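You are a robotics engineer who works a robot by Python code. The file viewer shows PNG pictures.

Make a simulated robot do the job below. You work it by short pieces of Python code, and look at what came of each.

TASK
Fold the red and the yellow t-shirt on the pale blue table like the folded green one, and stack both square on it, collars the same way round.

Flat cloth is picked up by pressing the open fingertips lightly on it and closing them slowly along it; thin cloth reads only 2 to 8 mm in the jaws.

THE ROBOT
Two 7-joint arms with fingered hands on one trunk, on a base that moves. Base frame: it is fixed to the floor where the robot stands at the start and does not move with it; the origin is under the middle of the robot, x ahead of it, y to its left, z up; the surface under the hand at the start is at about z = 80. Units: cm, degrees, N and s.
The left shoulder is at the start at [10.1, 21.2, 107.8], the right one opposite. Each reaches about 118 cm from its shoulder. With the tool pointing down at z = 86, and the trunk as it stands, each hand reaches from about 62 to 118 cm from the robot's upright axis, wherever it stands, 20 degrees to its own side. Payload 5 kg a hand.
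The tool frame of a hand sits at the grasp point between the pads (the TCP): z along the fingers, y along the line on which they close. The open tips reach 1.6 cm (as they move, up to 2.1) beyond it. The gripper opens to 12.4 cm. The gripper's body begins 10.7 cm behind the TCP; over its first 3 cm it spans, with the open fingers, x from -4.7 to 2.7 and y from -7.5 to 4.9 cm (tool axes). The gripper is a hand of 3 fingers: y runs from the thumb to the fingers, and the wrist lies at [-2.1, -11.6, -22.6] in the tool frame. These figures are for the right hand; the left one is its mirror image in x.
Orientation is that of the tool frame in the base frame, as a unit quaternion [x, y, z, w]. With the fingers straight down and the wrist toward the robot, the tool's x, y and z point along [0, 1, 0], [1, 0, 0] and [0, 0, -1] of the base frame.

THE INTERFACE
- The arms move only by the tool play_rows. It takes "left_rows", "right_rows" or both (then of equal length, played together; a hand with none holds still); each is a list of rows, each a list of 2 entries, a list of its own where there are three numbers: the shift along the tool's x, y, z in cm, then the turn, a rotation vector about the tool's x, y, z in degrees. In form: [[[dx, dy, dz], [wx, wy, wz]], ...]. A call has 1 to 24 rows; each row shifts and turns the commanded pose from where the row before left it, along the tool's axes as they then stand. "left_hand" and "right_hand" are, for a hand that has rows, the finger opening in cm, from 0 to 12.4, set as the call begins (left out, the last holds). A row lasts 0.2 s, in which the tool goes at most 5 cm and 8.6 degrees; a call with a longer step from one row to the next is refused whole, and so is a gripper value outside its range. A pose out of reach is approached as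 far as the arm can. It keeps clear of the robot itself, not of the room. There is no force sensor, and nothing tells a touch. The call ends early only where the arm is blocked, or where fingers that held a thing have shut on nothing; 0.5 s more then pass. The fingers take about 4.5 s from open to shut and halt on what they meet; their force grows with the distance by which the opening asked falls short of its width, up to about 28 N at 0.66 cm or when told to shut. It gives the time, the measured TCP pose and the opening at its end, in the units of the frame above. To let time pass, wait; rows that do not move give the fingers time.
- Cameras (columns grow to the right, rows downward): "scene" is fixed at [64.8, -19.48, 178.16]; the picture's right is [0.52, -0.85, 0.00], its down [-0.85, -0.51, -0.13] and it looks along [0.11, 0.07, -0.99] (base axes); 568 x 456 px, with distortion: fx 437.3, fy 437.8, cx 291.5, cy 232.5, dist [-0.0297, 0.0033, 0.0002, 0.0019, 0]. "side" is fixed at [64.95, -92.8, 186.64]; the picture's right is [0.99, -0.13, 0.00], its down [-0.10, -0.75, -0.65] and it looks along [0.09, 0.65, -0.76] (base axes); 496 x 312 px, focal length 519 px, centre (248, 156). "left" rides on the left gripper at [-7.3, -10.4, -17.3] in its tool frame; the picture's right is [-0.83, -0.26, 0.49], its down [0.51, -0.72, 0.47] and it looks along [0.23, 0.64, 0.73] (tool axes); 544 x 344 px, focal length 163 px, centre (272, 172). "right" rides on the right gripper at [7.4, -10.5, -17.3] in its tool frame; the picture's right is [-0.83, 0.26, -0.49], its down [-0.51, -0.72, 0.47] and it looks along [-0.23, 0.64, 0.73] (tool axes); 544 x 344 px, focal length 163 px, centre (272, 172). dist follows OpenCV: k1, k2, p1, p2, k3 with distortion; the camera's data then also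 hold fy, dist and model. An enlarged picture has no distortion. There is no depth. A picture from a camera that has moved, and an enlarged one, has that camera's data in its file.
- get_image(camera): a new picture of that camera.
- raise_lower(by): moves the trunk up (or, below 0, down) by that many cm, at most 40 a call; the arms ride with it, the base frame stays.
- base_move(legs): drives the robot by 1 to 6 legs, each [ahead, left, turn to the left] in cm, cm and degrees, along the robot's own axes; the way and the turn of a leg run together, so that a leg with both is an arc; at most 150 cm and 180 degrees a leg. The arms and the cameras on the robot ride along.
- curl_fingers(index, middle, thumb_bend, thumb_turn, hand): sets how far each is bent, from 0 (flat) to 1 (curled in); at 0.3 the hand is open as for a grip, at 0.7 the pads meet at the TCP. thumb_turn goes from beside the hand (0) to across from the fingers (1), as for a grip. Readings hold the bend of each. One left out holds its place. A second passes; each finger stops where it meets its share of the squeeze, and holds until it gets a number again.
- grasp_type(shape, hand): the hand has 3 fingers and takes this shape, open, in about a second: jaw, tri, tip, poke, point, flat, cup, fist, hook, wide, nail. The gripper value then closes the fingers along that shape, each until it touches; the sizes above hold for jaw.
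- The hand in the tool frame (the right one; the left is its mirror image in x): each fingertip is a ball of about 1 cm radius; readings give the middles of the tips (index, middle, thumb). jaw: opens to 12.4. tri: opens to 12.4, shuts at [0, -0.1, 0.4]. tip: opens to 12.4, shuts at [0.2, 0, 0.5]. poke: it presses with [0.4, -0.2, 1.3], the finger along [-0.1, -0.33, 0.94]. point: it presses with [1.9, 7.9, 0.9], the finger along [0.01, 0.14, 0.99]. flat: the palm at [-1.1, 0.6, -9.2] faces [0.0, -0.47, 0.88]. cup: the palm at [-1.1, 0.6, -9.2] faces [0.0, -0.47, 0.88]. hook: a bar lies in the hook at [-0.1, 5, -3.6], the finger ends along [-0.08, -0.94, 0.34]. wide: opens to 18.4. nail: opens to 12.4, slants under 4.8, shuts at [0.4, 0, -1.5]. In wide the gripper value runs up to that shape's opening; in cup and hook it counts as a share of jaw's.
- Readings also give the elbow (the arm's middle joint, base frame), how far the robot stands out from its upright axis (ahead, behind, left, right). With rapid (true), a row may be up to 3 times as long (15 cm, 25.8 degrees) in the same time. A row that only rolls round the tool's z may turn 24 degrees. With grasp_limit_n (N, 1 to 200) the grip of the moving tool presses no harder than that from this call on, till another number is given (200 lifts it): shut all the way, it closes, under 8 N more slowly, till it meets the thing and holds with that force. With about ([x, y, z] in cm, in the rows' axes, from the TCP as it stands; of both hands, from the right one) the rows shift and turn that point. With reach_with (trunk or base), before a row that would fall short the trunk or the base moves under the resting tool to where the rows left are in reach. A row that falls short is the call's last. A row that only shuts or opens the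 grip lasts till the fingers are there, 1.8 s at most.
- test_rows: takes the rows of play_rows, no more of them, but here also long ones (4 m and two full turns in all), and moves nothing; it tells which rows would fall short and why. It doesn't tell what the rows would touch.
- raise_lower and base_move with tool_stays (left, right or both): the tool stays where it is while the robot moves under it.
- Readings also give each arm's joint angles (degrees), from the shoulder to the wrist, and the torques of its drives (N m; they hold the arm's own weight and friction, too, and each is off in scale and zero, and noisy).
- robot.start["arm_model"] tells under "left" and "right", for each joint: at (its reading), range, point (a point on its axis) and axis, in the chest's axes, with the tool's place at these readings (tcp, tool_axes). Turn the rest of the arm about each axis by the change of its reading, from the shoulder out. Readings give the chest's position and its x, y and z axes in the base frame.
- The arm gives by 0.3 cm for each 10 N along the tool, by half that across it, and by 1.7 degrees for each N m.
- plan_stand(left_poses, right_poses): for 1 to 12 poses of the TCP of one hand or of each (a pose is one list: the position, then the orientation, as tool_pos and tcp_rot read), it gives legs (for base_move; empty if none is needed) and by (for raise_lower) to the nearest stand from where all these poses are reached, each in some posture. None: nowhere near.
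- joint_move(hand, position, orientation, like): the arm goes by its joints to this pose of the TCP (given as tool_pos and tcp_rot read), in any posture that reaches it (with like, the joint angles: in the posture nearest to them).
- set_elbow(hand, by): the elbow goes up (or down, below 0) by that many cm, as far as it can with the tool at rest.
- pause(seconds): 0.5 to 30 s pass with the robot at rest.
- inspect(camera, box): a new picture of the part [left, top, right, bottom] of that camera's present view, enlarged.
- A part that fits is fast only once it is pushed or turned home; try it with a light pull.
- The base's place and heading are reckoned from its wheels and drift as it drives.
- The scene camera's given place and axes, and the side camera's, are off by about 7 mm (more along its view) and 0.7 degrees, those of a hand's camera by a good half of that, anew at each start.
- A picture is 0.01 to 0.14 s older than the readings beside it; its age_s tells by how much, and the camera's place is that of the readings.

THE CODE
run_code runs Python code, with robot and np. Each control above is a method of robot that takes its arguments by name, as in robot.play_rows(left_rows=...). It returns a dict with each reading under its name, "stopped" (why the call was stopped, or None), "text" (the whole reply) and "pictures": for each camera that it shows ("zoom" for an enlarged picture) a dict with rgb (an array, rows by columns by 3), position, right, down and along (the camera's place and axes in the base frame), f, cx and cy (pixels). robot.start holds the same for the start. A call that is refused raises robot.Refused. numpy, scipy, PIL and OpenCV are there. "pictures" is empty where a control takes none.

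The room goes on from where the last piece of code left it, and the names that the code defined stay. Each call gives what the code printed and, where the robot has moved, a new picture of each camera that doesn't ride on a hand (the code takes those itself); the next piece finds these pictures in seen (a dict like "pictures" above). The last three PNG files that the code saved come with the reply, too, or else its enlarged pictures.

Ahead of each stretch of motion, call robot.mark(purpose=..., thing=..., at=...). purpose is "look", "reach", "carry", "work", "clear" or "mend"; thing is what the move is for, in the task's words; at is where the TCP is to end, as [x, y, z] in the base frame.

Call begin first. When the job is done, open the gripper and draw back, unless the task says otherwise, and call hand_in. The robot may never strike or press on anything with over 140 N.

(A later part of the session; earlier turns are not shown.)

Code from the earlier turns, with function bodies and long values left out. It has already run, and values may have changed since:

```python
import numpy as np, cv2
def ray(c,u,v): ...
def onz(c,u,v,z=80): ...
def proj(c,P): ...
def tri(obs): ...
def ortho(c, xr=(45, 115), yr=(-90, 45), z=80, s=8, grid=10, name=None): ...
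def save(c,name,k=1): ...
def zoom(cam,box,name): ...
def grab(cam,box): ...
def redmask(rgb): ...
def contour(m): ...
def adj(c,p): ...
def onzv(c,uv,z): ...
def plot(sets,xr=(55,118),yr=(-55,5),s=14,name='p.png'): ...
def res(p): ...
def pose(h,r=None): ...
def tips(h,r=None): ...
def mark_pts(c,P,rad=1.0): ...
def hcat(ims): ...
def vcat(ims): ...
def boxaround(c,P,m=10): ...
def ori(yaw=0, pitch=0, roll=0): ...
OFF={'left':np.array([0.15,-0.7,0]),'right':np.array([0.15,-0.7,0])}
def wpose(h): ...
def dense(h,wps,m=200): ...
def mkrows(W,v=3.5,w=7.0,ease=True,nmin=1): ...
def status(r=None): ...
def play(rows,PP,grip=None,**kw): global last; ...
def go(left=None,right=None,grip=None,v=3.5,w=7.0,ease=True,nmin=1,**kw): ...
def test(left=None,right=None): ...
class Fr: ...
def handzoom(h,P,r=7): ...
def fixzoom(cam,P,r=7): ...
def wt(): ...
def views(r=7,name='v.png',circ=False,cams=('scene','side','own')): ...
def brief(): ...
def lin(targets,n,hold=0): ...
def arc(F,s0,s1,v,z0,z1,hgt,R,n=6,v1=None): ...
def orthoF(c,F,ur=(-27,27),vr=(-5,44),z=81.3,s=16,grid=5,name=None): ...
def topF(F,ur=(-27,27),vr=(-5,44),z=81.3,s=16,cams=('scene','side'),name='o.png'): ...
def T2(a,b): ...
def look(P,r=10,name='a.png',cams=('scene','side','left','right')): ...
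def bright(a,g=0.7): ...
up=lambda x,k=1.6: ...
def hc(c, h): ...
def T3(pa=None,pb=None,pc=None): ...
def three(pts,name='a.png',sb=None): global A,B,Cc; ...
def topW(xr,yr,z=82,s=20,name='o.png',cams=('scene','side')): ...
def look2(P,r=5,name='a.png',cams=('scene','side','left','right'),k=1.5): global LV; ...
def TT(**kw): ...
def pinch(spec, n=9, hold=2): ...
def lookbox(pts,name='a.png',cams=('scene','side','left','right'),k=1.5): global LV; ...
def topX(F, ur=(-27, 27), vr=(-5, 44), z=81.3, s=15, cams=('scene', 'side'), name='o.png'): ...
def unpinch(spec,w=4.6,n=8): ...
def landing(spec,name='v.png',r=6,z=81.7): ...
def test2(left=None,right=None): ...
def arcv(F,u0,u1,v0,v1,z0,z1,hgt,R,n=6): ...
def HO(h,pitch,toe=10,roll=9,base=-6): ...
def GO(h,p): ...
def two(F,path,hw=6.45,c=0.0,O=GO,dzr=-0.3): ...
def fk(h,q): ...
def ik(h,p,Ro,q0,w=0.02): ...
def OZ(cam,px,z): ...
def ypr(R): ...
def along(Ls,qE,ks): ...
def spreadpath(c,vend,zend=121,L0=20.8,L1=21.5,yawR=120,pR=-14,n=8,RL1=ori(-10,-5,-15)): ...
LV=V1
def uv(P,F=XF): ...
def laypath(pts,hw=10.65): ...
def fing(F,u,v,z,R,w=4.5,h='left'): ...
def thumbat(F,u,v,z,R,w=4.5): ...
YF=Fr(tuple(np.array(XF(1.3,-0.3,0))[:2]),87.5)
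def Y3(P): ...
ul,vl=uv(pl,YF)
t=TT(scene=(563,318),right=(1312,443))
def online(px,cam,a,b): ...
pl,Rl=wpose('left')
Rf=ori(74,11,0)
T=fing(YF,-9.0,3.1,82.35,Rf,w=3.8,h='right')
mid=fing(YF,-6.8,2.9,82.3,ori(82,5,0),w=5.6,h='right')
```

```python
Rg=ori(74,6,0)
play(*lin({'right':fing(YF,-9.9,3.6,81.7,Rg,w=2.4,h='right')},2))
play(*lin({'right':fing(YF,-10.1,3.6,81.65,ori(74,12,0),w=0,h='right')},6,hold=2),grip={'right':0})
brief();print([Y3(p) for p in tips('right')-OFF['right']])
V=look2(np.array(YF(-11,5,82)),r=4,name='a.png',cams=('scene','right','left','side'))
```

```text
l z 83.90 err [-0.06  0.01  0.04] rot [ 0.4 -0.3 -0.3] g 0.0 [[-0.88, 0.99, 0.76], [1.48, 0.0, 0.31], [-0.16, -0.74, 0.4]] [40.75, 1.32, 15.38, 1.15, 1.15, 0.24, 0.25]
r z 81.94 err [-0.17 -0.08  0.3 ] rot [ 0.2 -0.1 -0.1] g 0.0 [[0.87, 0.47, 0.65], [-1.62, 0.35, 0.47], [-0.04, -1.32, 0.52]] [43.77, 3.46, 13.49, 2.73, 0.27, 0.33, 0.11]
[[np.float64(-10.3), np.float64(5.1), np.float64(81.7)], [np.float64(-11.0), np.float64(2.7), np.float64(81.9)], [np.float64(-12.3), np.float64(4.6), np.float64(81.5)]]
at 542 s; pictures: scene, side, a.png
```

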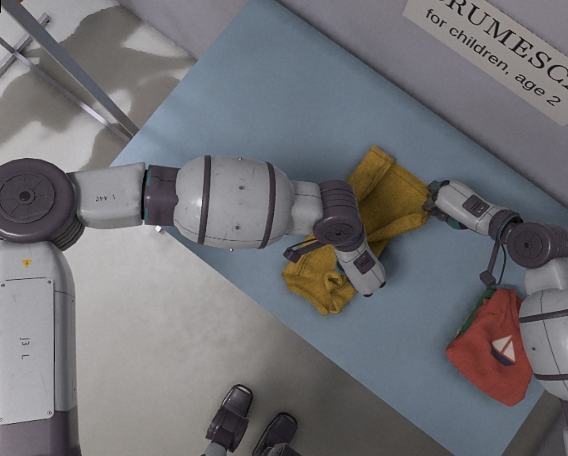

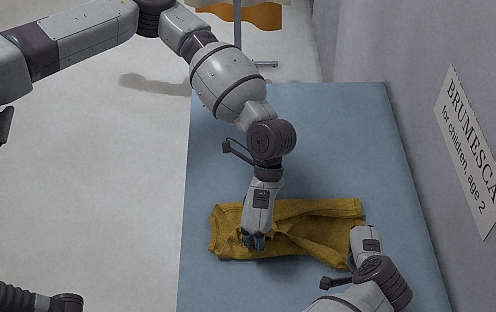

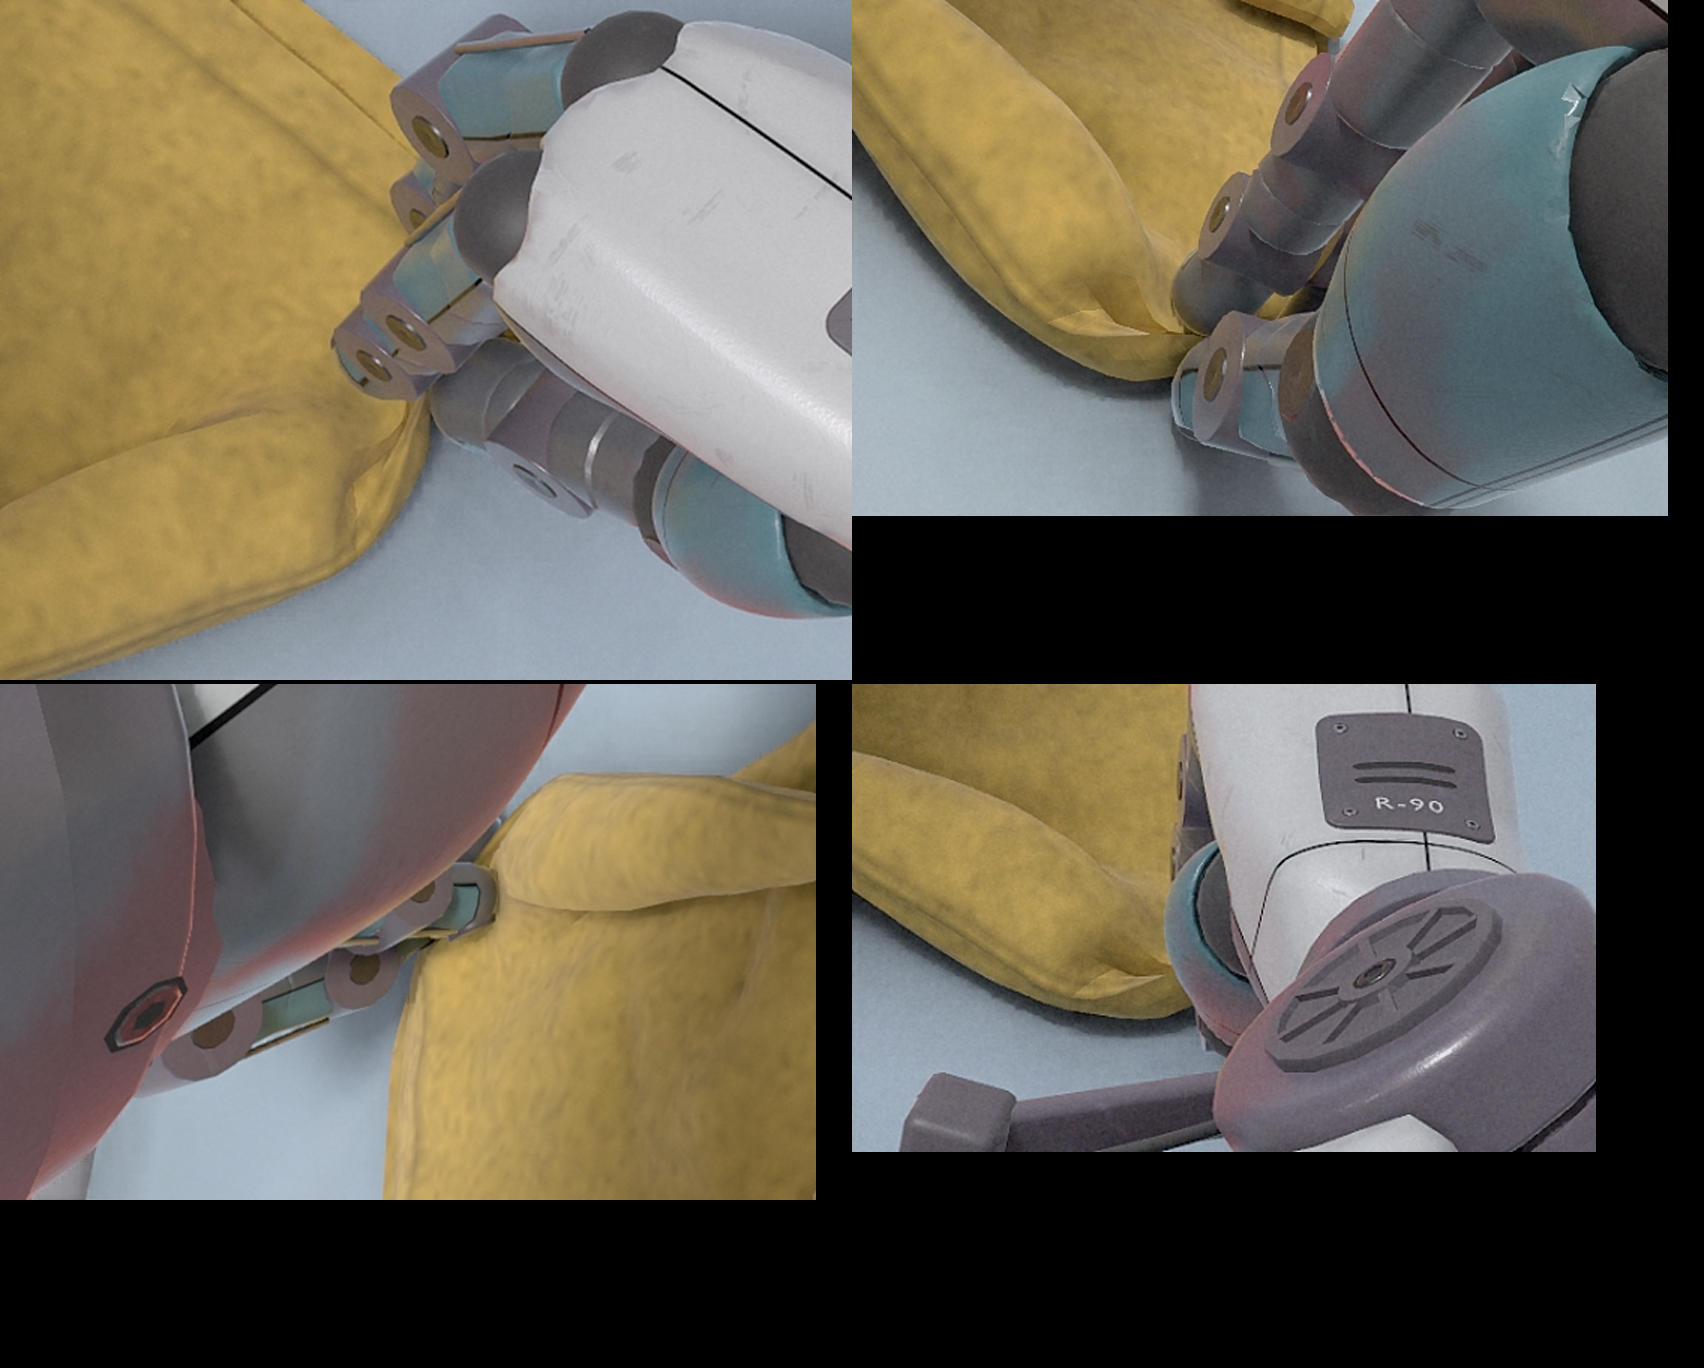

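```python
pr,Rr=wpose('right');ur,vr_=uv(pr,YF);print(ur,vr_)
robot.mark(purpose='work',thing='yellow t-shirt: fold the right hem corner in',at=list(map(float,np.array(YF(-6,1.8,83.4))+OFF['right'])))
R=arc(YF,ur,-6.0,vr_,pr[2],83.5,3.0,lambda k:ori(74+16*k,12-22*k,0),n=6,v1=1.9)
go(right=R,v=1.3)
brief()
topX(YF,(-22,15),(-5,42),82,16)
V=look2(np.array(YF(-6,5,82)),r=4.5,name='a.png',cams=('scene','right','left','side'))
```

```text
-11.0 4.2
l z 83.90 err [0.   0.03 0.  ] rot [ 0.4 -0.3 -0.3] g 0.0 [[-0.88, 0.99, 0.76], [1.48, 0.0, 0.31], [-0.16, -0.74, 0.4]] [40.14, 1.89, 15.33, 0.93, 1.11, 0.28, 0.17]
r z 83.50 err [-0.1   0.06 -0.1 ] rot [-0.1 -0.  -0.1] g 0.0 [[1.02, -0.04, 0.35], [-1.46, 0.04, 0.39], [-0.11, -0.88, 0.38]] [55.69, 2.52, 14.42, 0.28, 0.39, 0.13, 0.2]
at 545 s; pictures: scene, side, o.png, a.png
```

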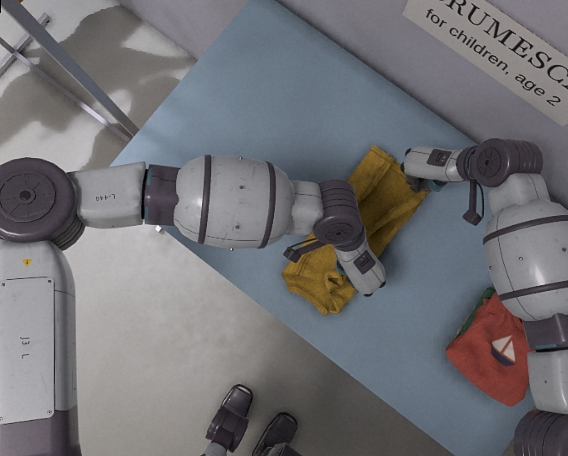

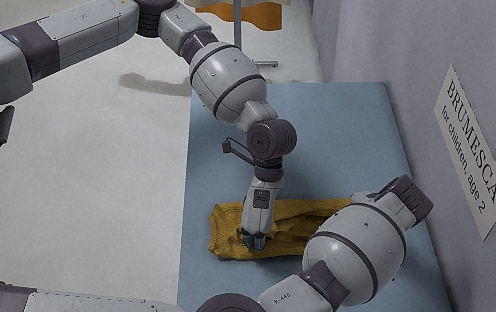

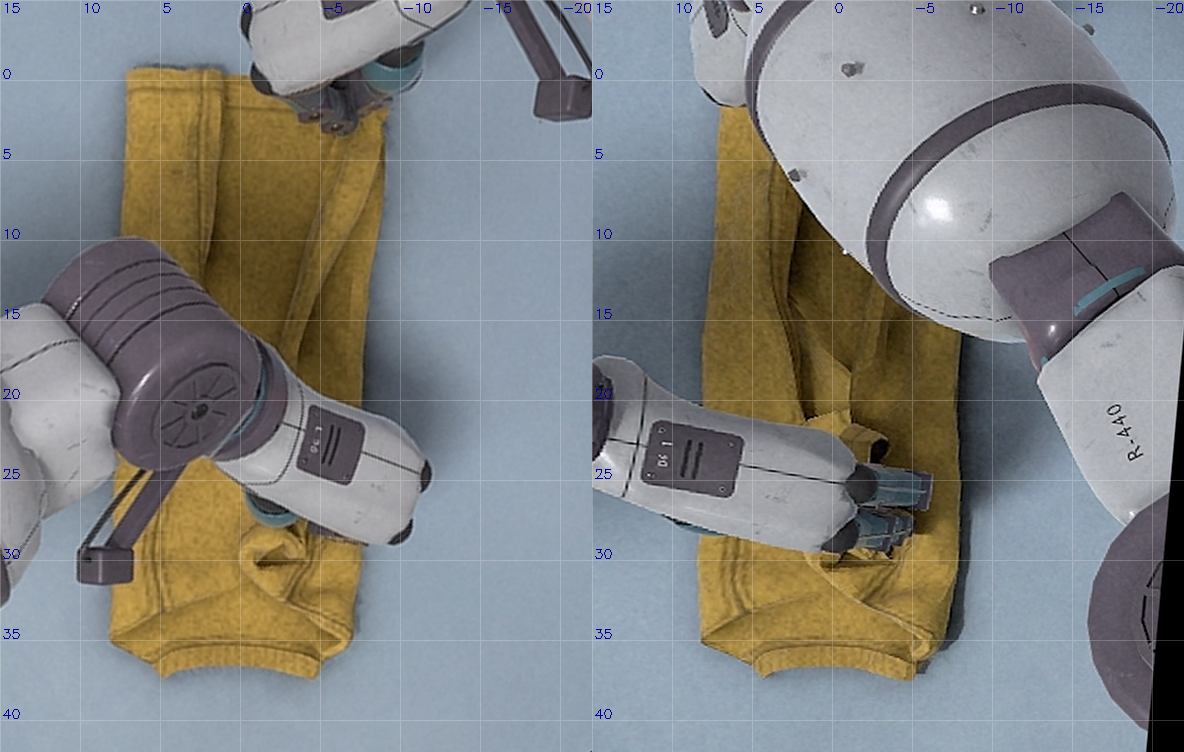

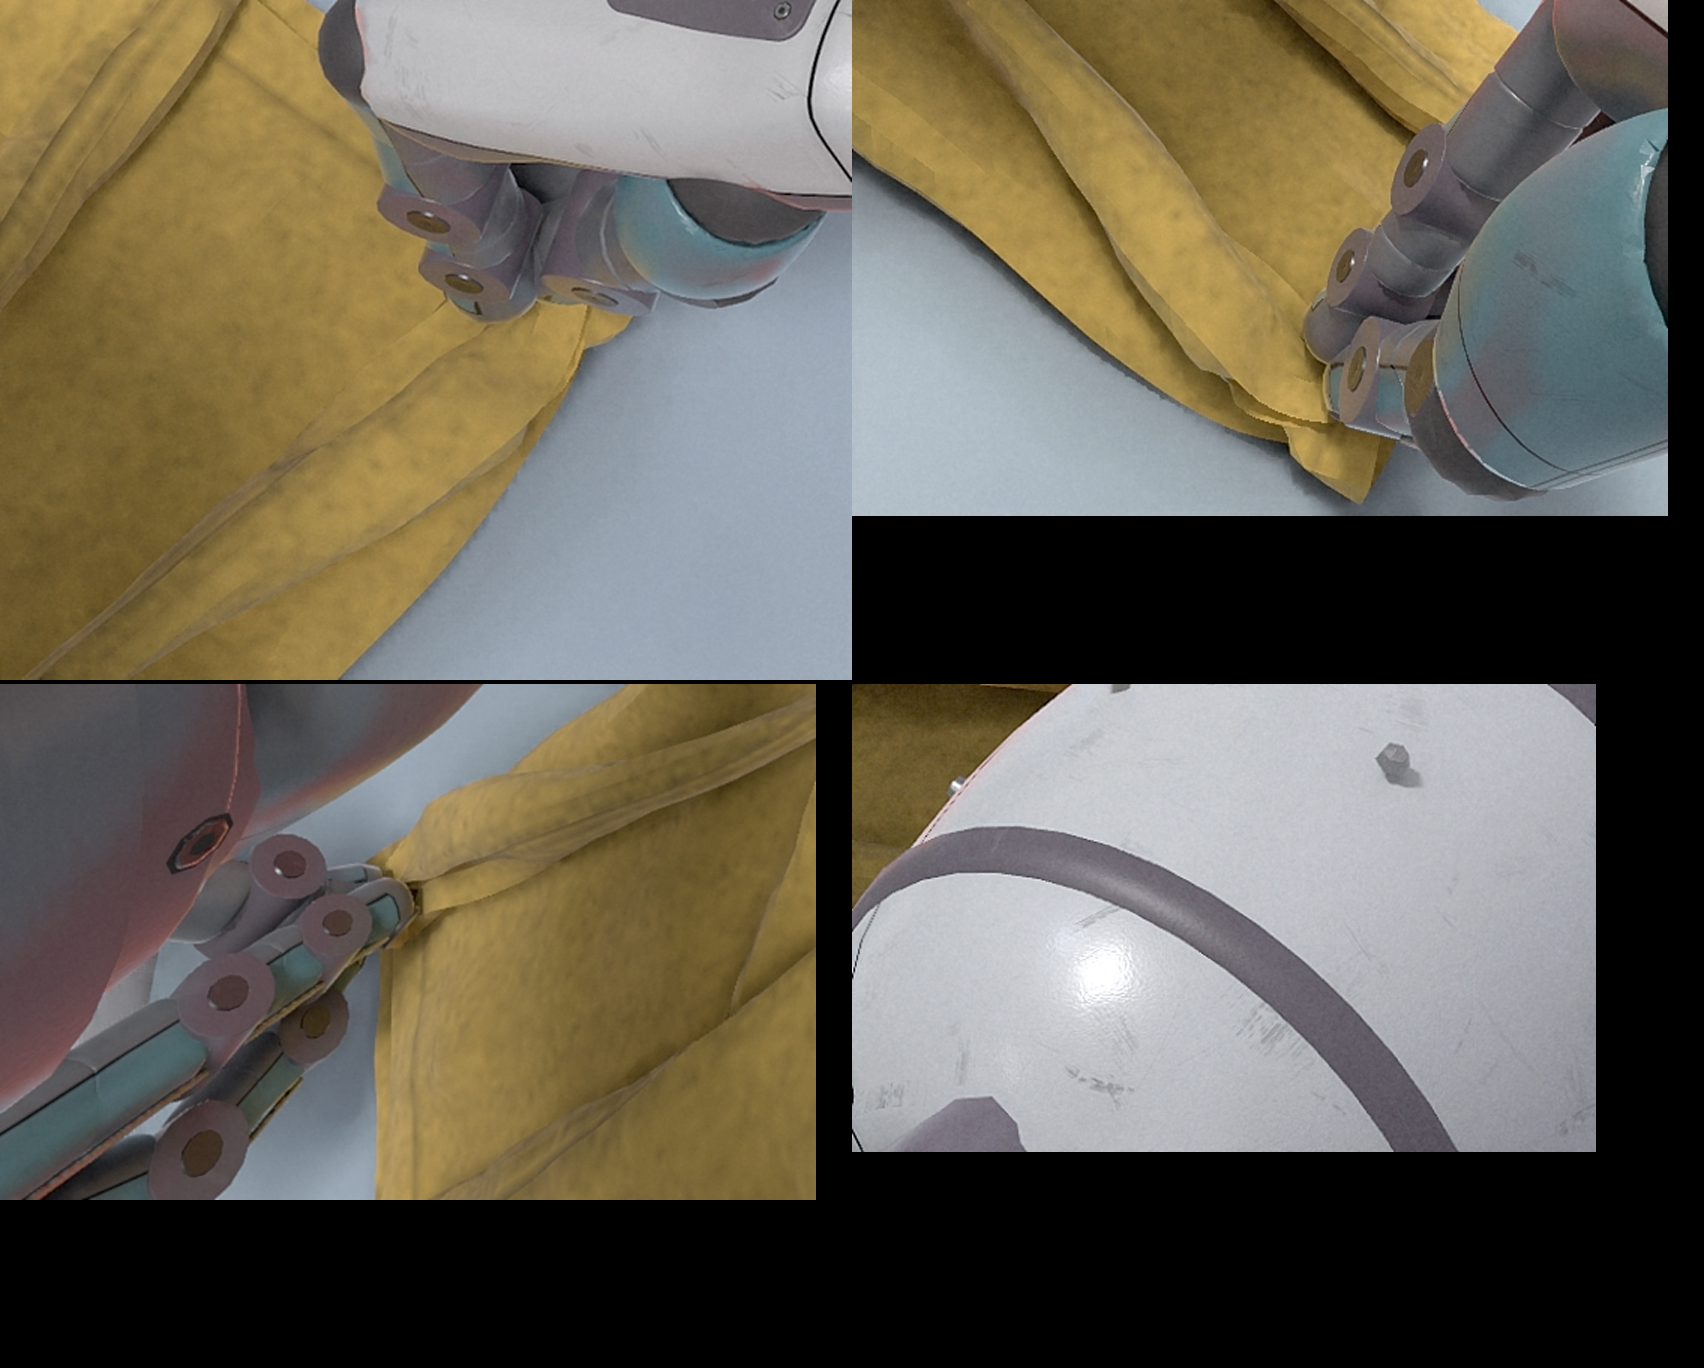

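```python
pl,Rl=wpose('left');pr,Rr=wpose('right')
robot.mark(purpose='work',thing='yellow t-shirt: lay the right sleeve flat',at=list(map(float,np.array(YF(1,26,85))+OFF['left'])))
go(left=[(np.array(YF(-3.0,26.6,85.2)),Rl),(np.array(YF(-1.2,26.4,84.9)),Rl)],v=1.4)
play(*lin({'left':(np.array(YF(0.8,26.0,85.1)),ori(-105,-12,0)),'right':(np.array(YF(-7.5,1.2,86.0)),ori(88,0,0))},8),grip={'left':4.5,'right':3.5})
brief()
topX(YF,(-22,15),(-5,42),82,16)
V=look2(np.array(YF(-7,5,82)),r=4.5,name='a.png',cams=('scene','right','left','side'));V1=LV
V=look2(np.array(YF(0,26,83)),r=6,name='b.png',cams=('scene','right','left','side'))
```

```text
l z 85.10 err [-0.01  0.03  0.02] rot [ 0.2 -0.2 -0.2] g 4.56 [[-0.81, 3.25, 0.46], [1.68, 3.19, 0.46], [-0.03, -3.31, 0.39]] [40.67, 0.29, 15.51, -0.16, 0.97, 0.05, 0.19]
r z 86.00 err [-0.09  0.01 -0.14] rot [ 0.   0.  -0.1] g 3.32 [[0.88, 2.58, 0.51], [-1.54, 2.72, 0.55], [-0.06, -2.83, 0.31]] [55.57, 1.32, 15.15, 1.87, 0.72, 0.05, 0.17]
at 548 s; pictures: scene, side, o.png, a.png, b.png
```

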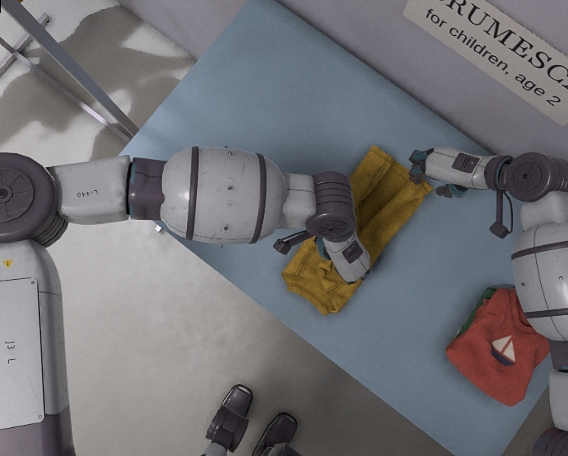

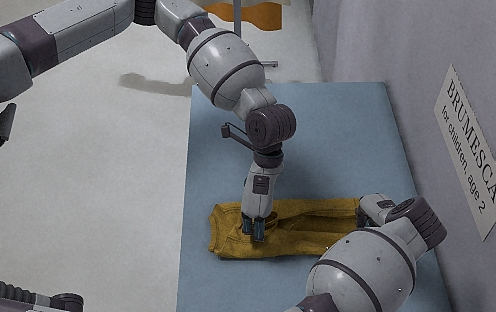

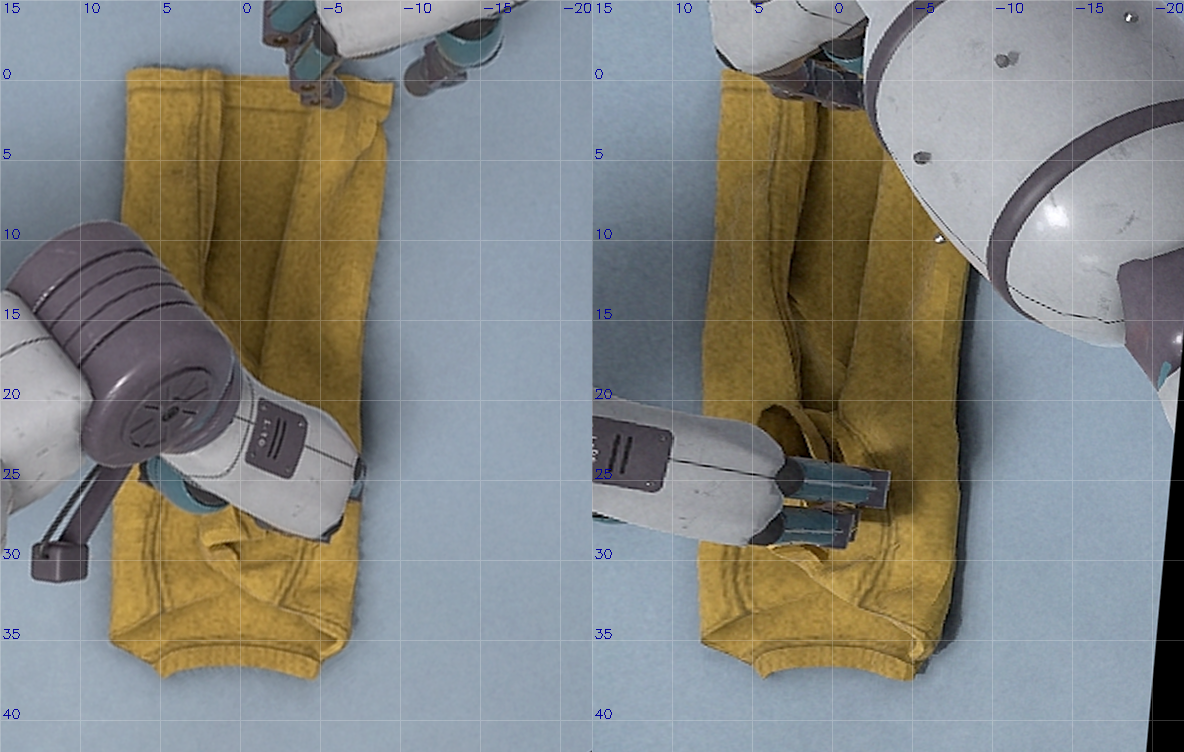

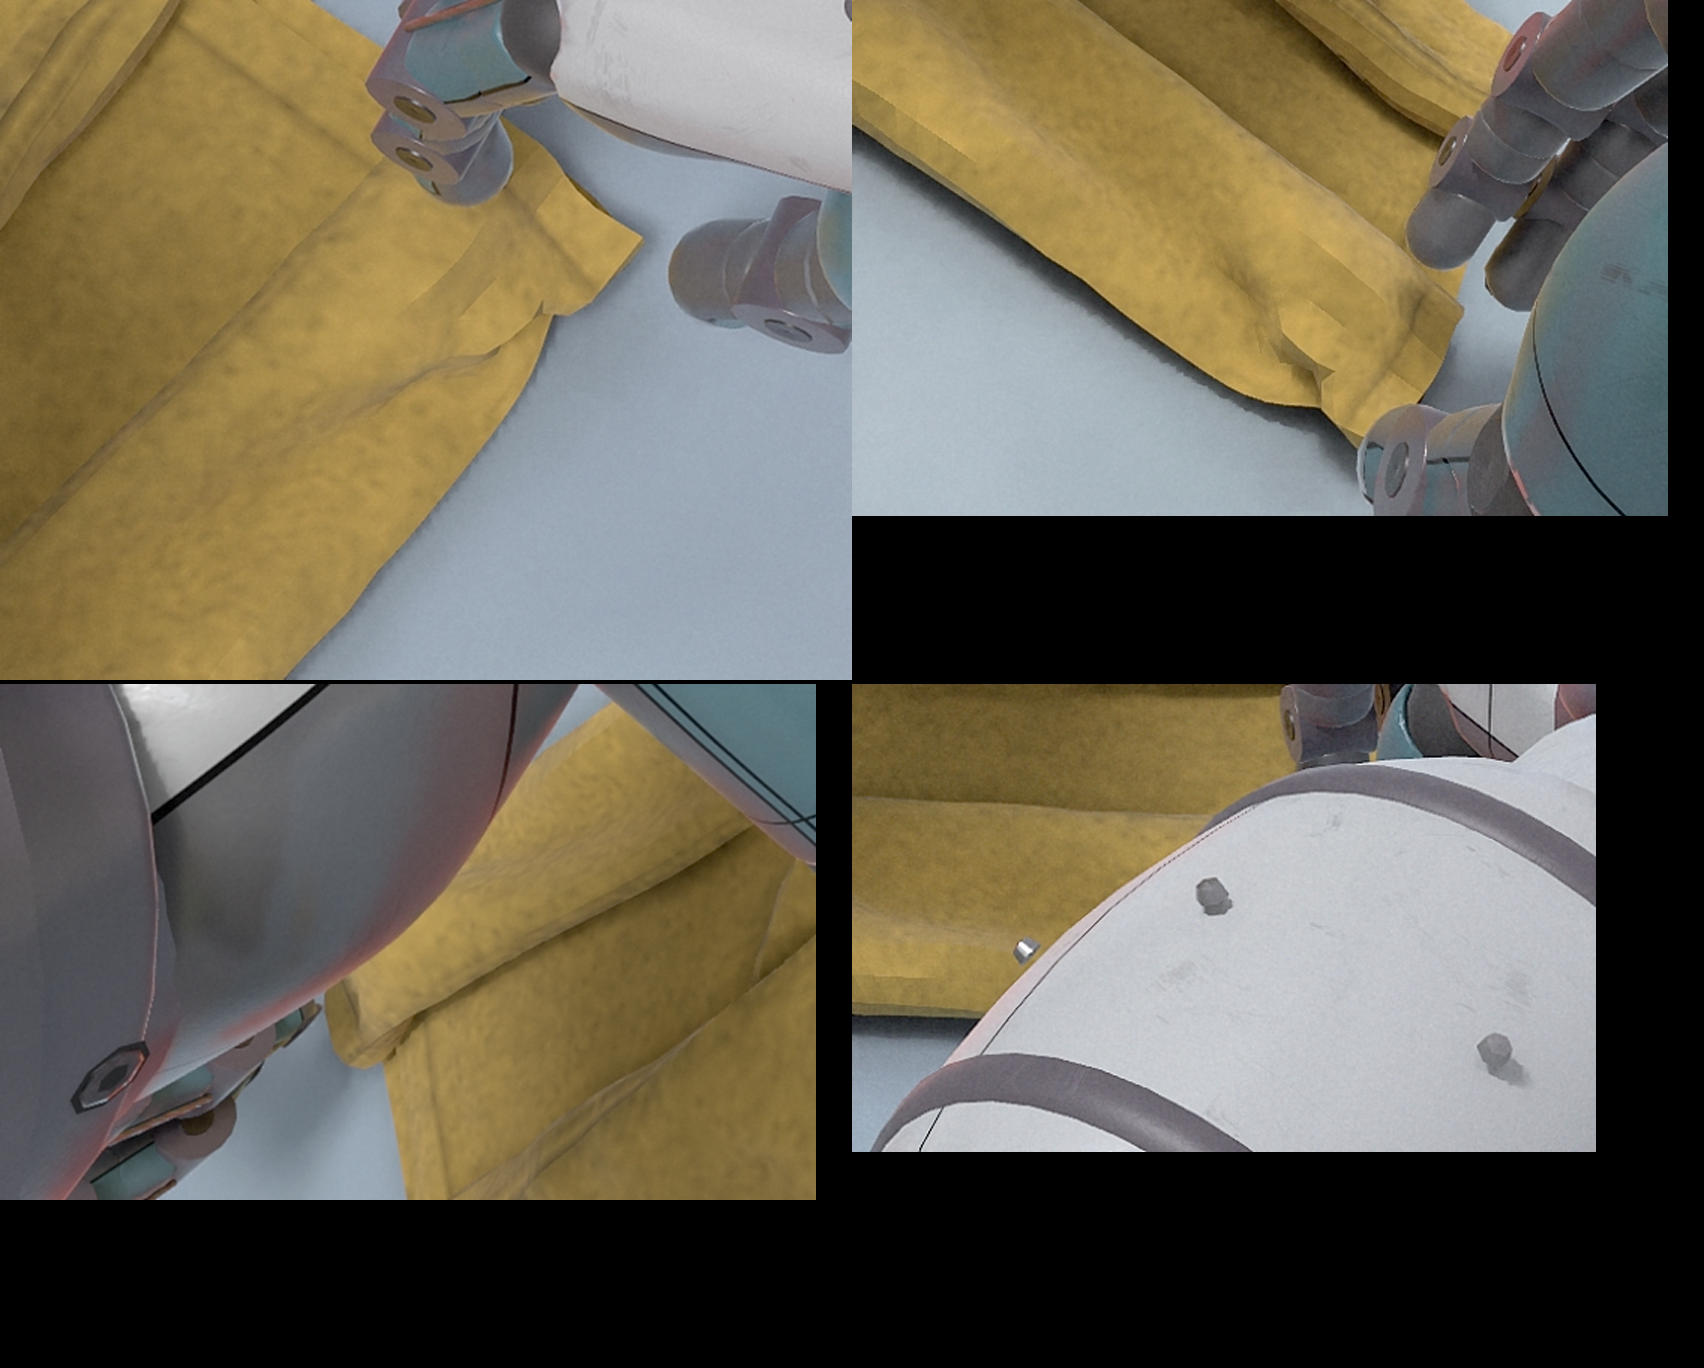

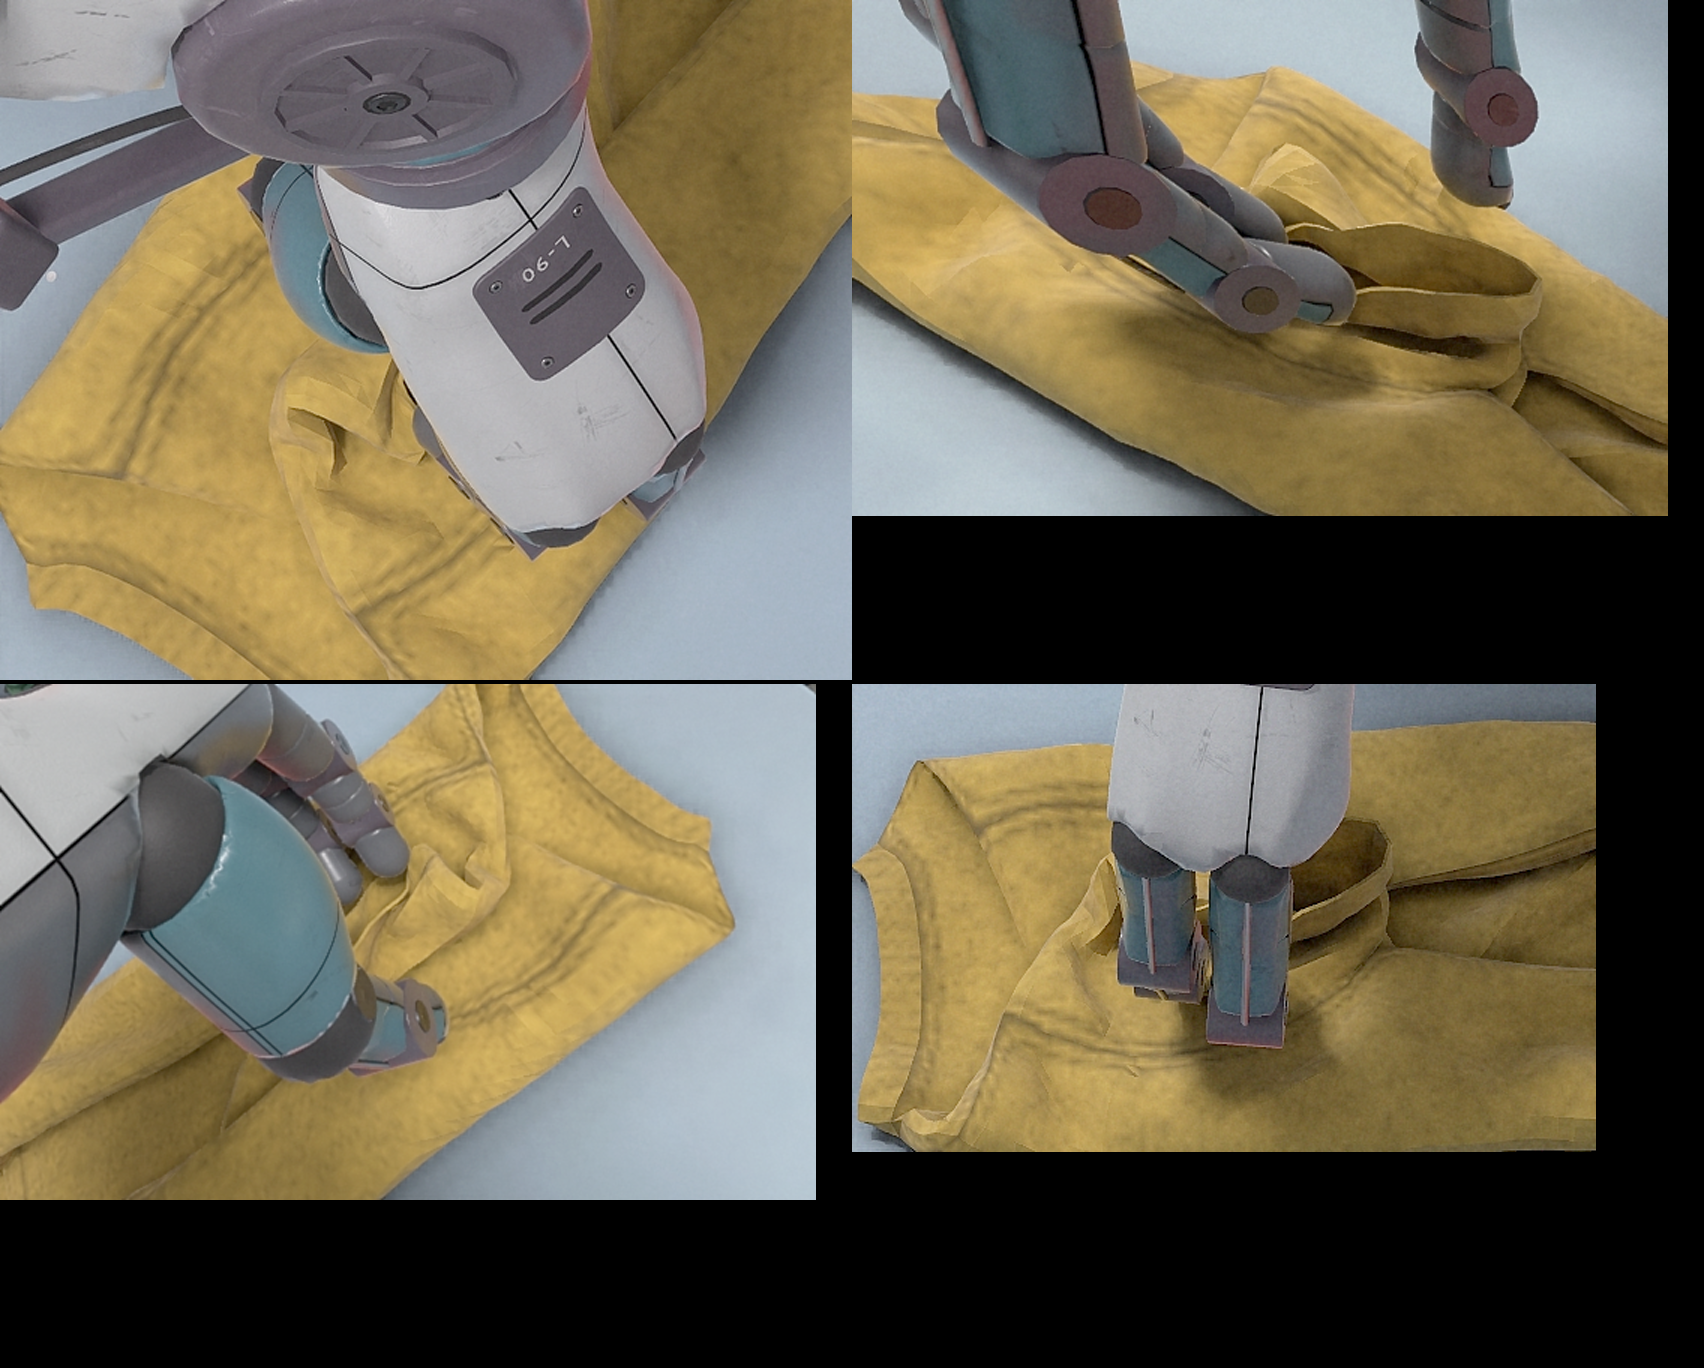

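```python
ZF=Fr(tuple(np.array(YF(-1.0,-0.3,0))[:2]),85)
Rs=ori(-105,-14,0);HL=ori(-20,-3,-8);HR=ori(10,-3,8)
L1=[fing(YF,0.5,26.3,84.4,Rs),fing(YF,4.0,25.3,84.2,Rs),fing(YF,6.0,24.7,84.0,Rs)]
L=[fing(YF,7.0,24.0,87.5,Rs),(np.array(ZF(9,14,90)),ori(-65,-8,-4)),fing(ZF,5.2,-1.0,88,ori(-28,-3,-8),w=4.4),fing(ZF,5.0,-1.3,85.5,HL,w=4.4)]
R=[(np.array(ZF(-8,1.5,87.5)),ori(75,0,0)),(np.array(ZF(-8.5,1.5,88.5)),ori(45,-2,4)),fing(ZF,-5.4,-1.0,87.5,ori(18,-3,8),w=4.4,h='right'),fing(ZF,-5.0,-1.1,85.5,HR,w=4.4,h='right')]
r=test2(L1+L,[wpose('right')]*3+R)
if 'every row is in reach' in r['text']:
    go(left=L1,v=1.6)
    robot.mark(purpose='reach',thing='yellow t-shirt hem',at=list(map(float,fing(ZF,5,-1.3,81.6,HL,w=4.4)[0]+OFF['left'])))
    go(left=L,right=R,v=3.2,w=8,grip={'left':4.4,'right':4.4})
    status()
    topX(ZF,(-16,16),(-5,42),82,18)
    landing(['left','right'],z=81.6)
```

```text
every row is in reach
left fingertips at the last pose, as now bent (base frame): [[103.3, -23.6, 85.7], [104.1, -21.3, 85.4], [97.5, -20.6, 86.0]]
right fingertips at the last pose, as now bent (base frame): [[101.1, -31.2, 85.6], [101.6, -33.5, 85.3], [95.9, -33.0, 85.9]]
left world [ 99.85 -21.09  86.23] err [-0.03  0.03  0.02] 0.2deg grip 4.56 q [123.9, 37.2, -115.3, 81.0, 87.5, -35.3, 31.5] elb [59.5, 11.7, 124.31]
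    tips [[102.58, -23.01, 85.71], [103.36, -20.67, 85.37], [96.7, -20.03, 86.03]] tau [47.57, -0.73, 15.38, -3.41, 0.2, 0.97, 0.21]
right world [ 98.62 -31.97  86.14] err [-0.1   0.08 -0.07] 0.2deg grip 4.16 q [118.4, 24.3, -106.3, 83.0, 64.5, -47.8, 64.6] elb [63.7, -73.6, 121.01]
    tips [[101.5, -30.48, 85.59], [101.96, -32.93, 85.3], [95.32, -32.5, 85.96]] tau [52.09, 2.53, 16.82, -1.46, -1.07, 0.43, 0.12]
at 554 s; pictures: scene, side, o.png, v.png
```

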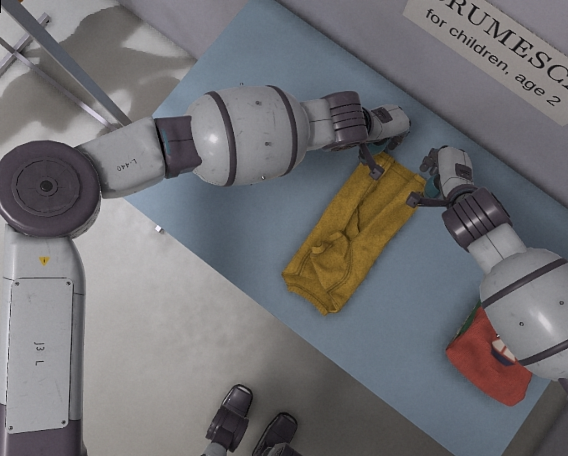

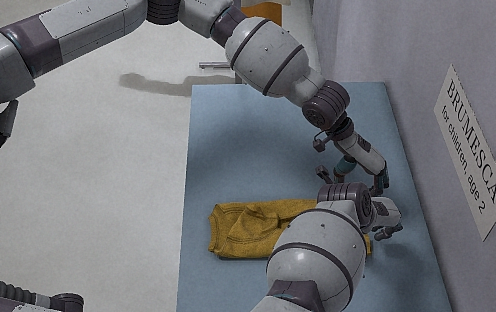

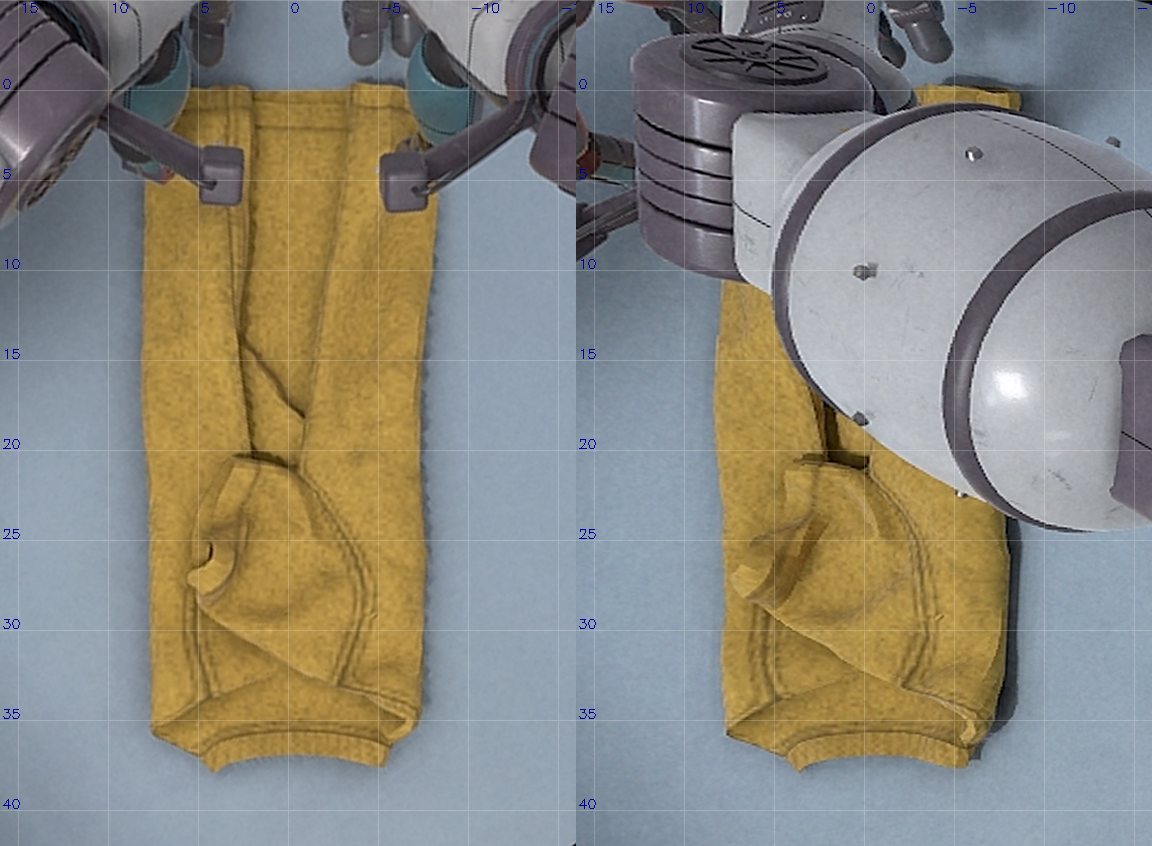

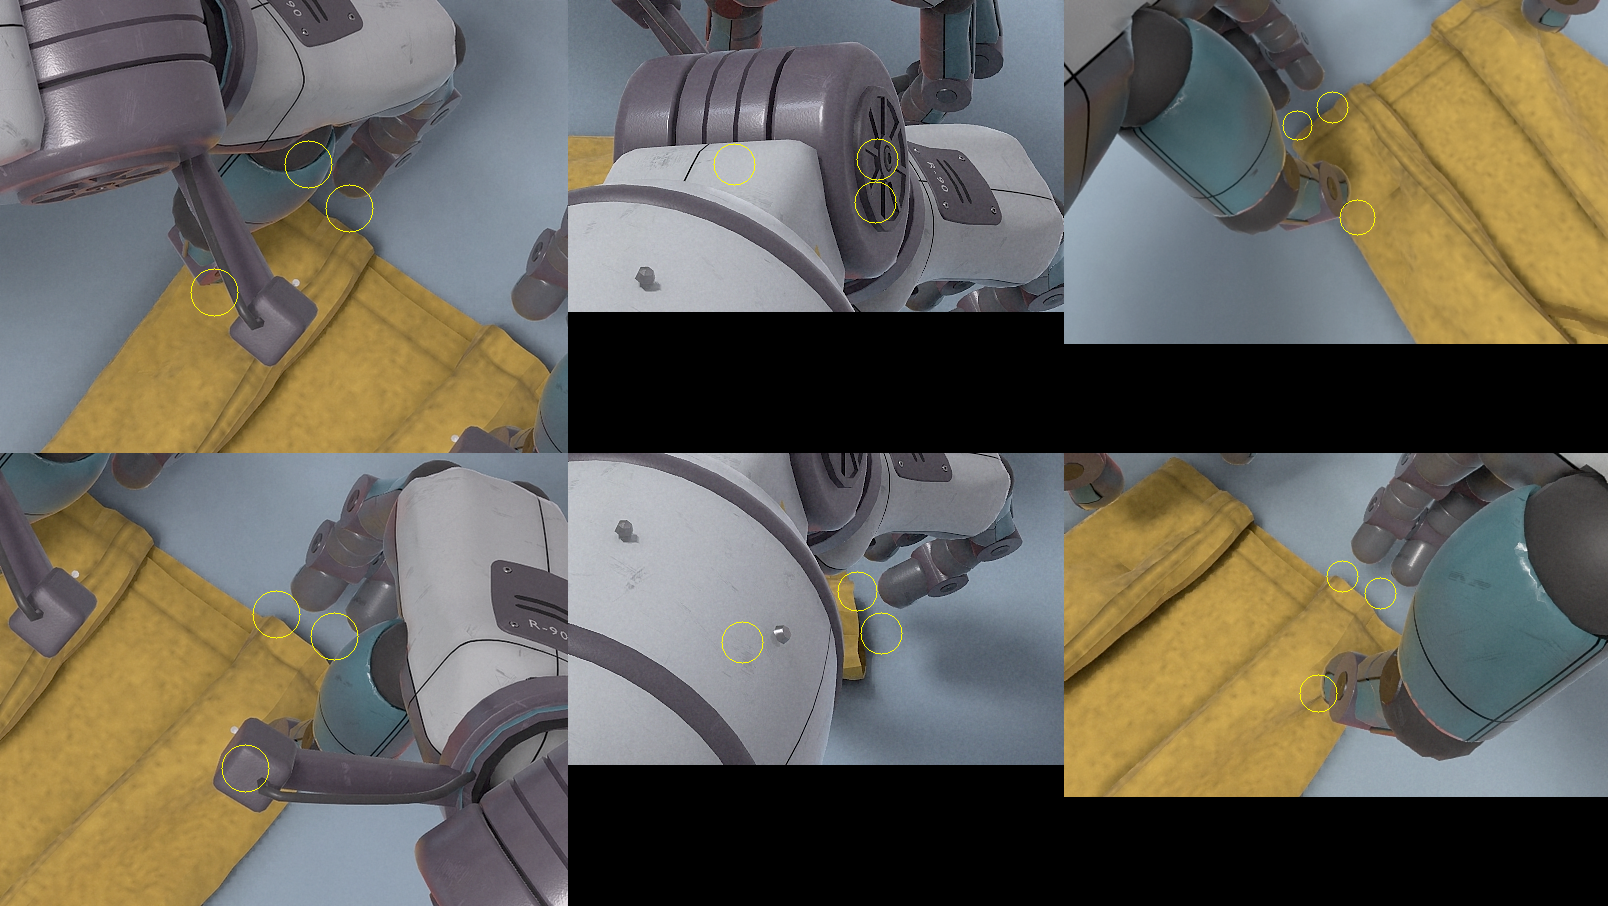

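```python
HL=ori(-18,-5,-8);HR=ori(8,-5,8)
Lt=fing(ZF,4.5,-1.35,81.5,HL,w=4.5);Rt_=fing(ZF,-5.1,-1.45,81.2,HR,w=4.2,h='right');print(Lt[0],Rt_[0])
go(left=[(Lt[0]+[0,0,1.8],HL),Lt],right=[(Rt_[0]+[0,0,1.8],HR),Rt_],v=1.3)
brief()
pinch({'left':(-2.0,0.0),'right':(-1.9,0.0)},9)
views(r=6,name='b.png',cams=('scene','own','other'))
```

```text
[ 99.84035813 -21.72568092  82.32760568] [ 99.18359787 -32.05042149  82.01453232]
l z 82.33 err [-0.    0.04  0.29] rot [-0.3  0.4  0.1] g 4.56 [[-0.81, 3.25, 0.46], [1.63, 3.1, 0.44], [-0.03, -3.31, 0.39]] [44.44, -0.25, 11.36, -2.2, 0.35, 0.37, 0.2]
r z 82.01 err [-0.15  0.04  0.04] rot [-0.2 -0.2 -0.2] g 4.2 [[0.9, 3.12, 0.53], [-1.55, 3.1, 0.49], [0.01, -3.33, 0.35]] [51.78, 2.18, 15.71, -0.63, -0.87, 0.31, 0.29]
l z 82.33 err [ 0.   -0.    0.24] rot [-0.2  0.3  0.1] g 0.0 [[-0.93, 0.78, 0.61], [1.64, 0.67, 0.49], [0.02, -1.3, 0.53]] [44.67, 0.63, 12.35, -3.08, 0.01, 0.33, 0.13]
r z 82.01 err [-0.17  0.1   0.04] rot [-0.1 -0.1 -0.2] g 0.0 [[0.85, 0.73, 0.61], [-1.54, 0.66, 0.53], [0.01, -1.22, 0.57]] [49.87, 2.64, 15.88, -1.68, -0.92, 0.1, 0.07]
at 558 s; pictures: scene, side, b.png
```

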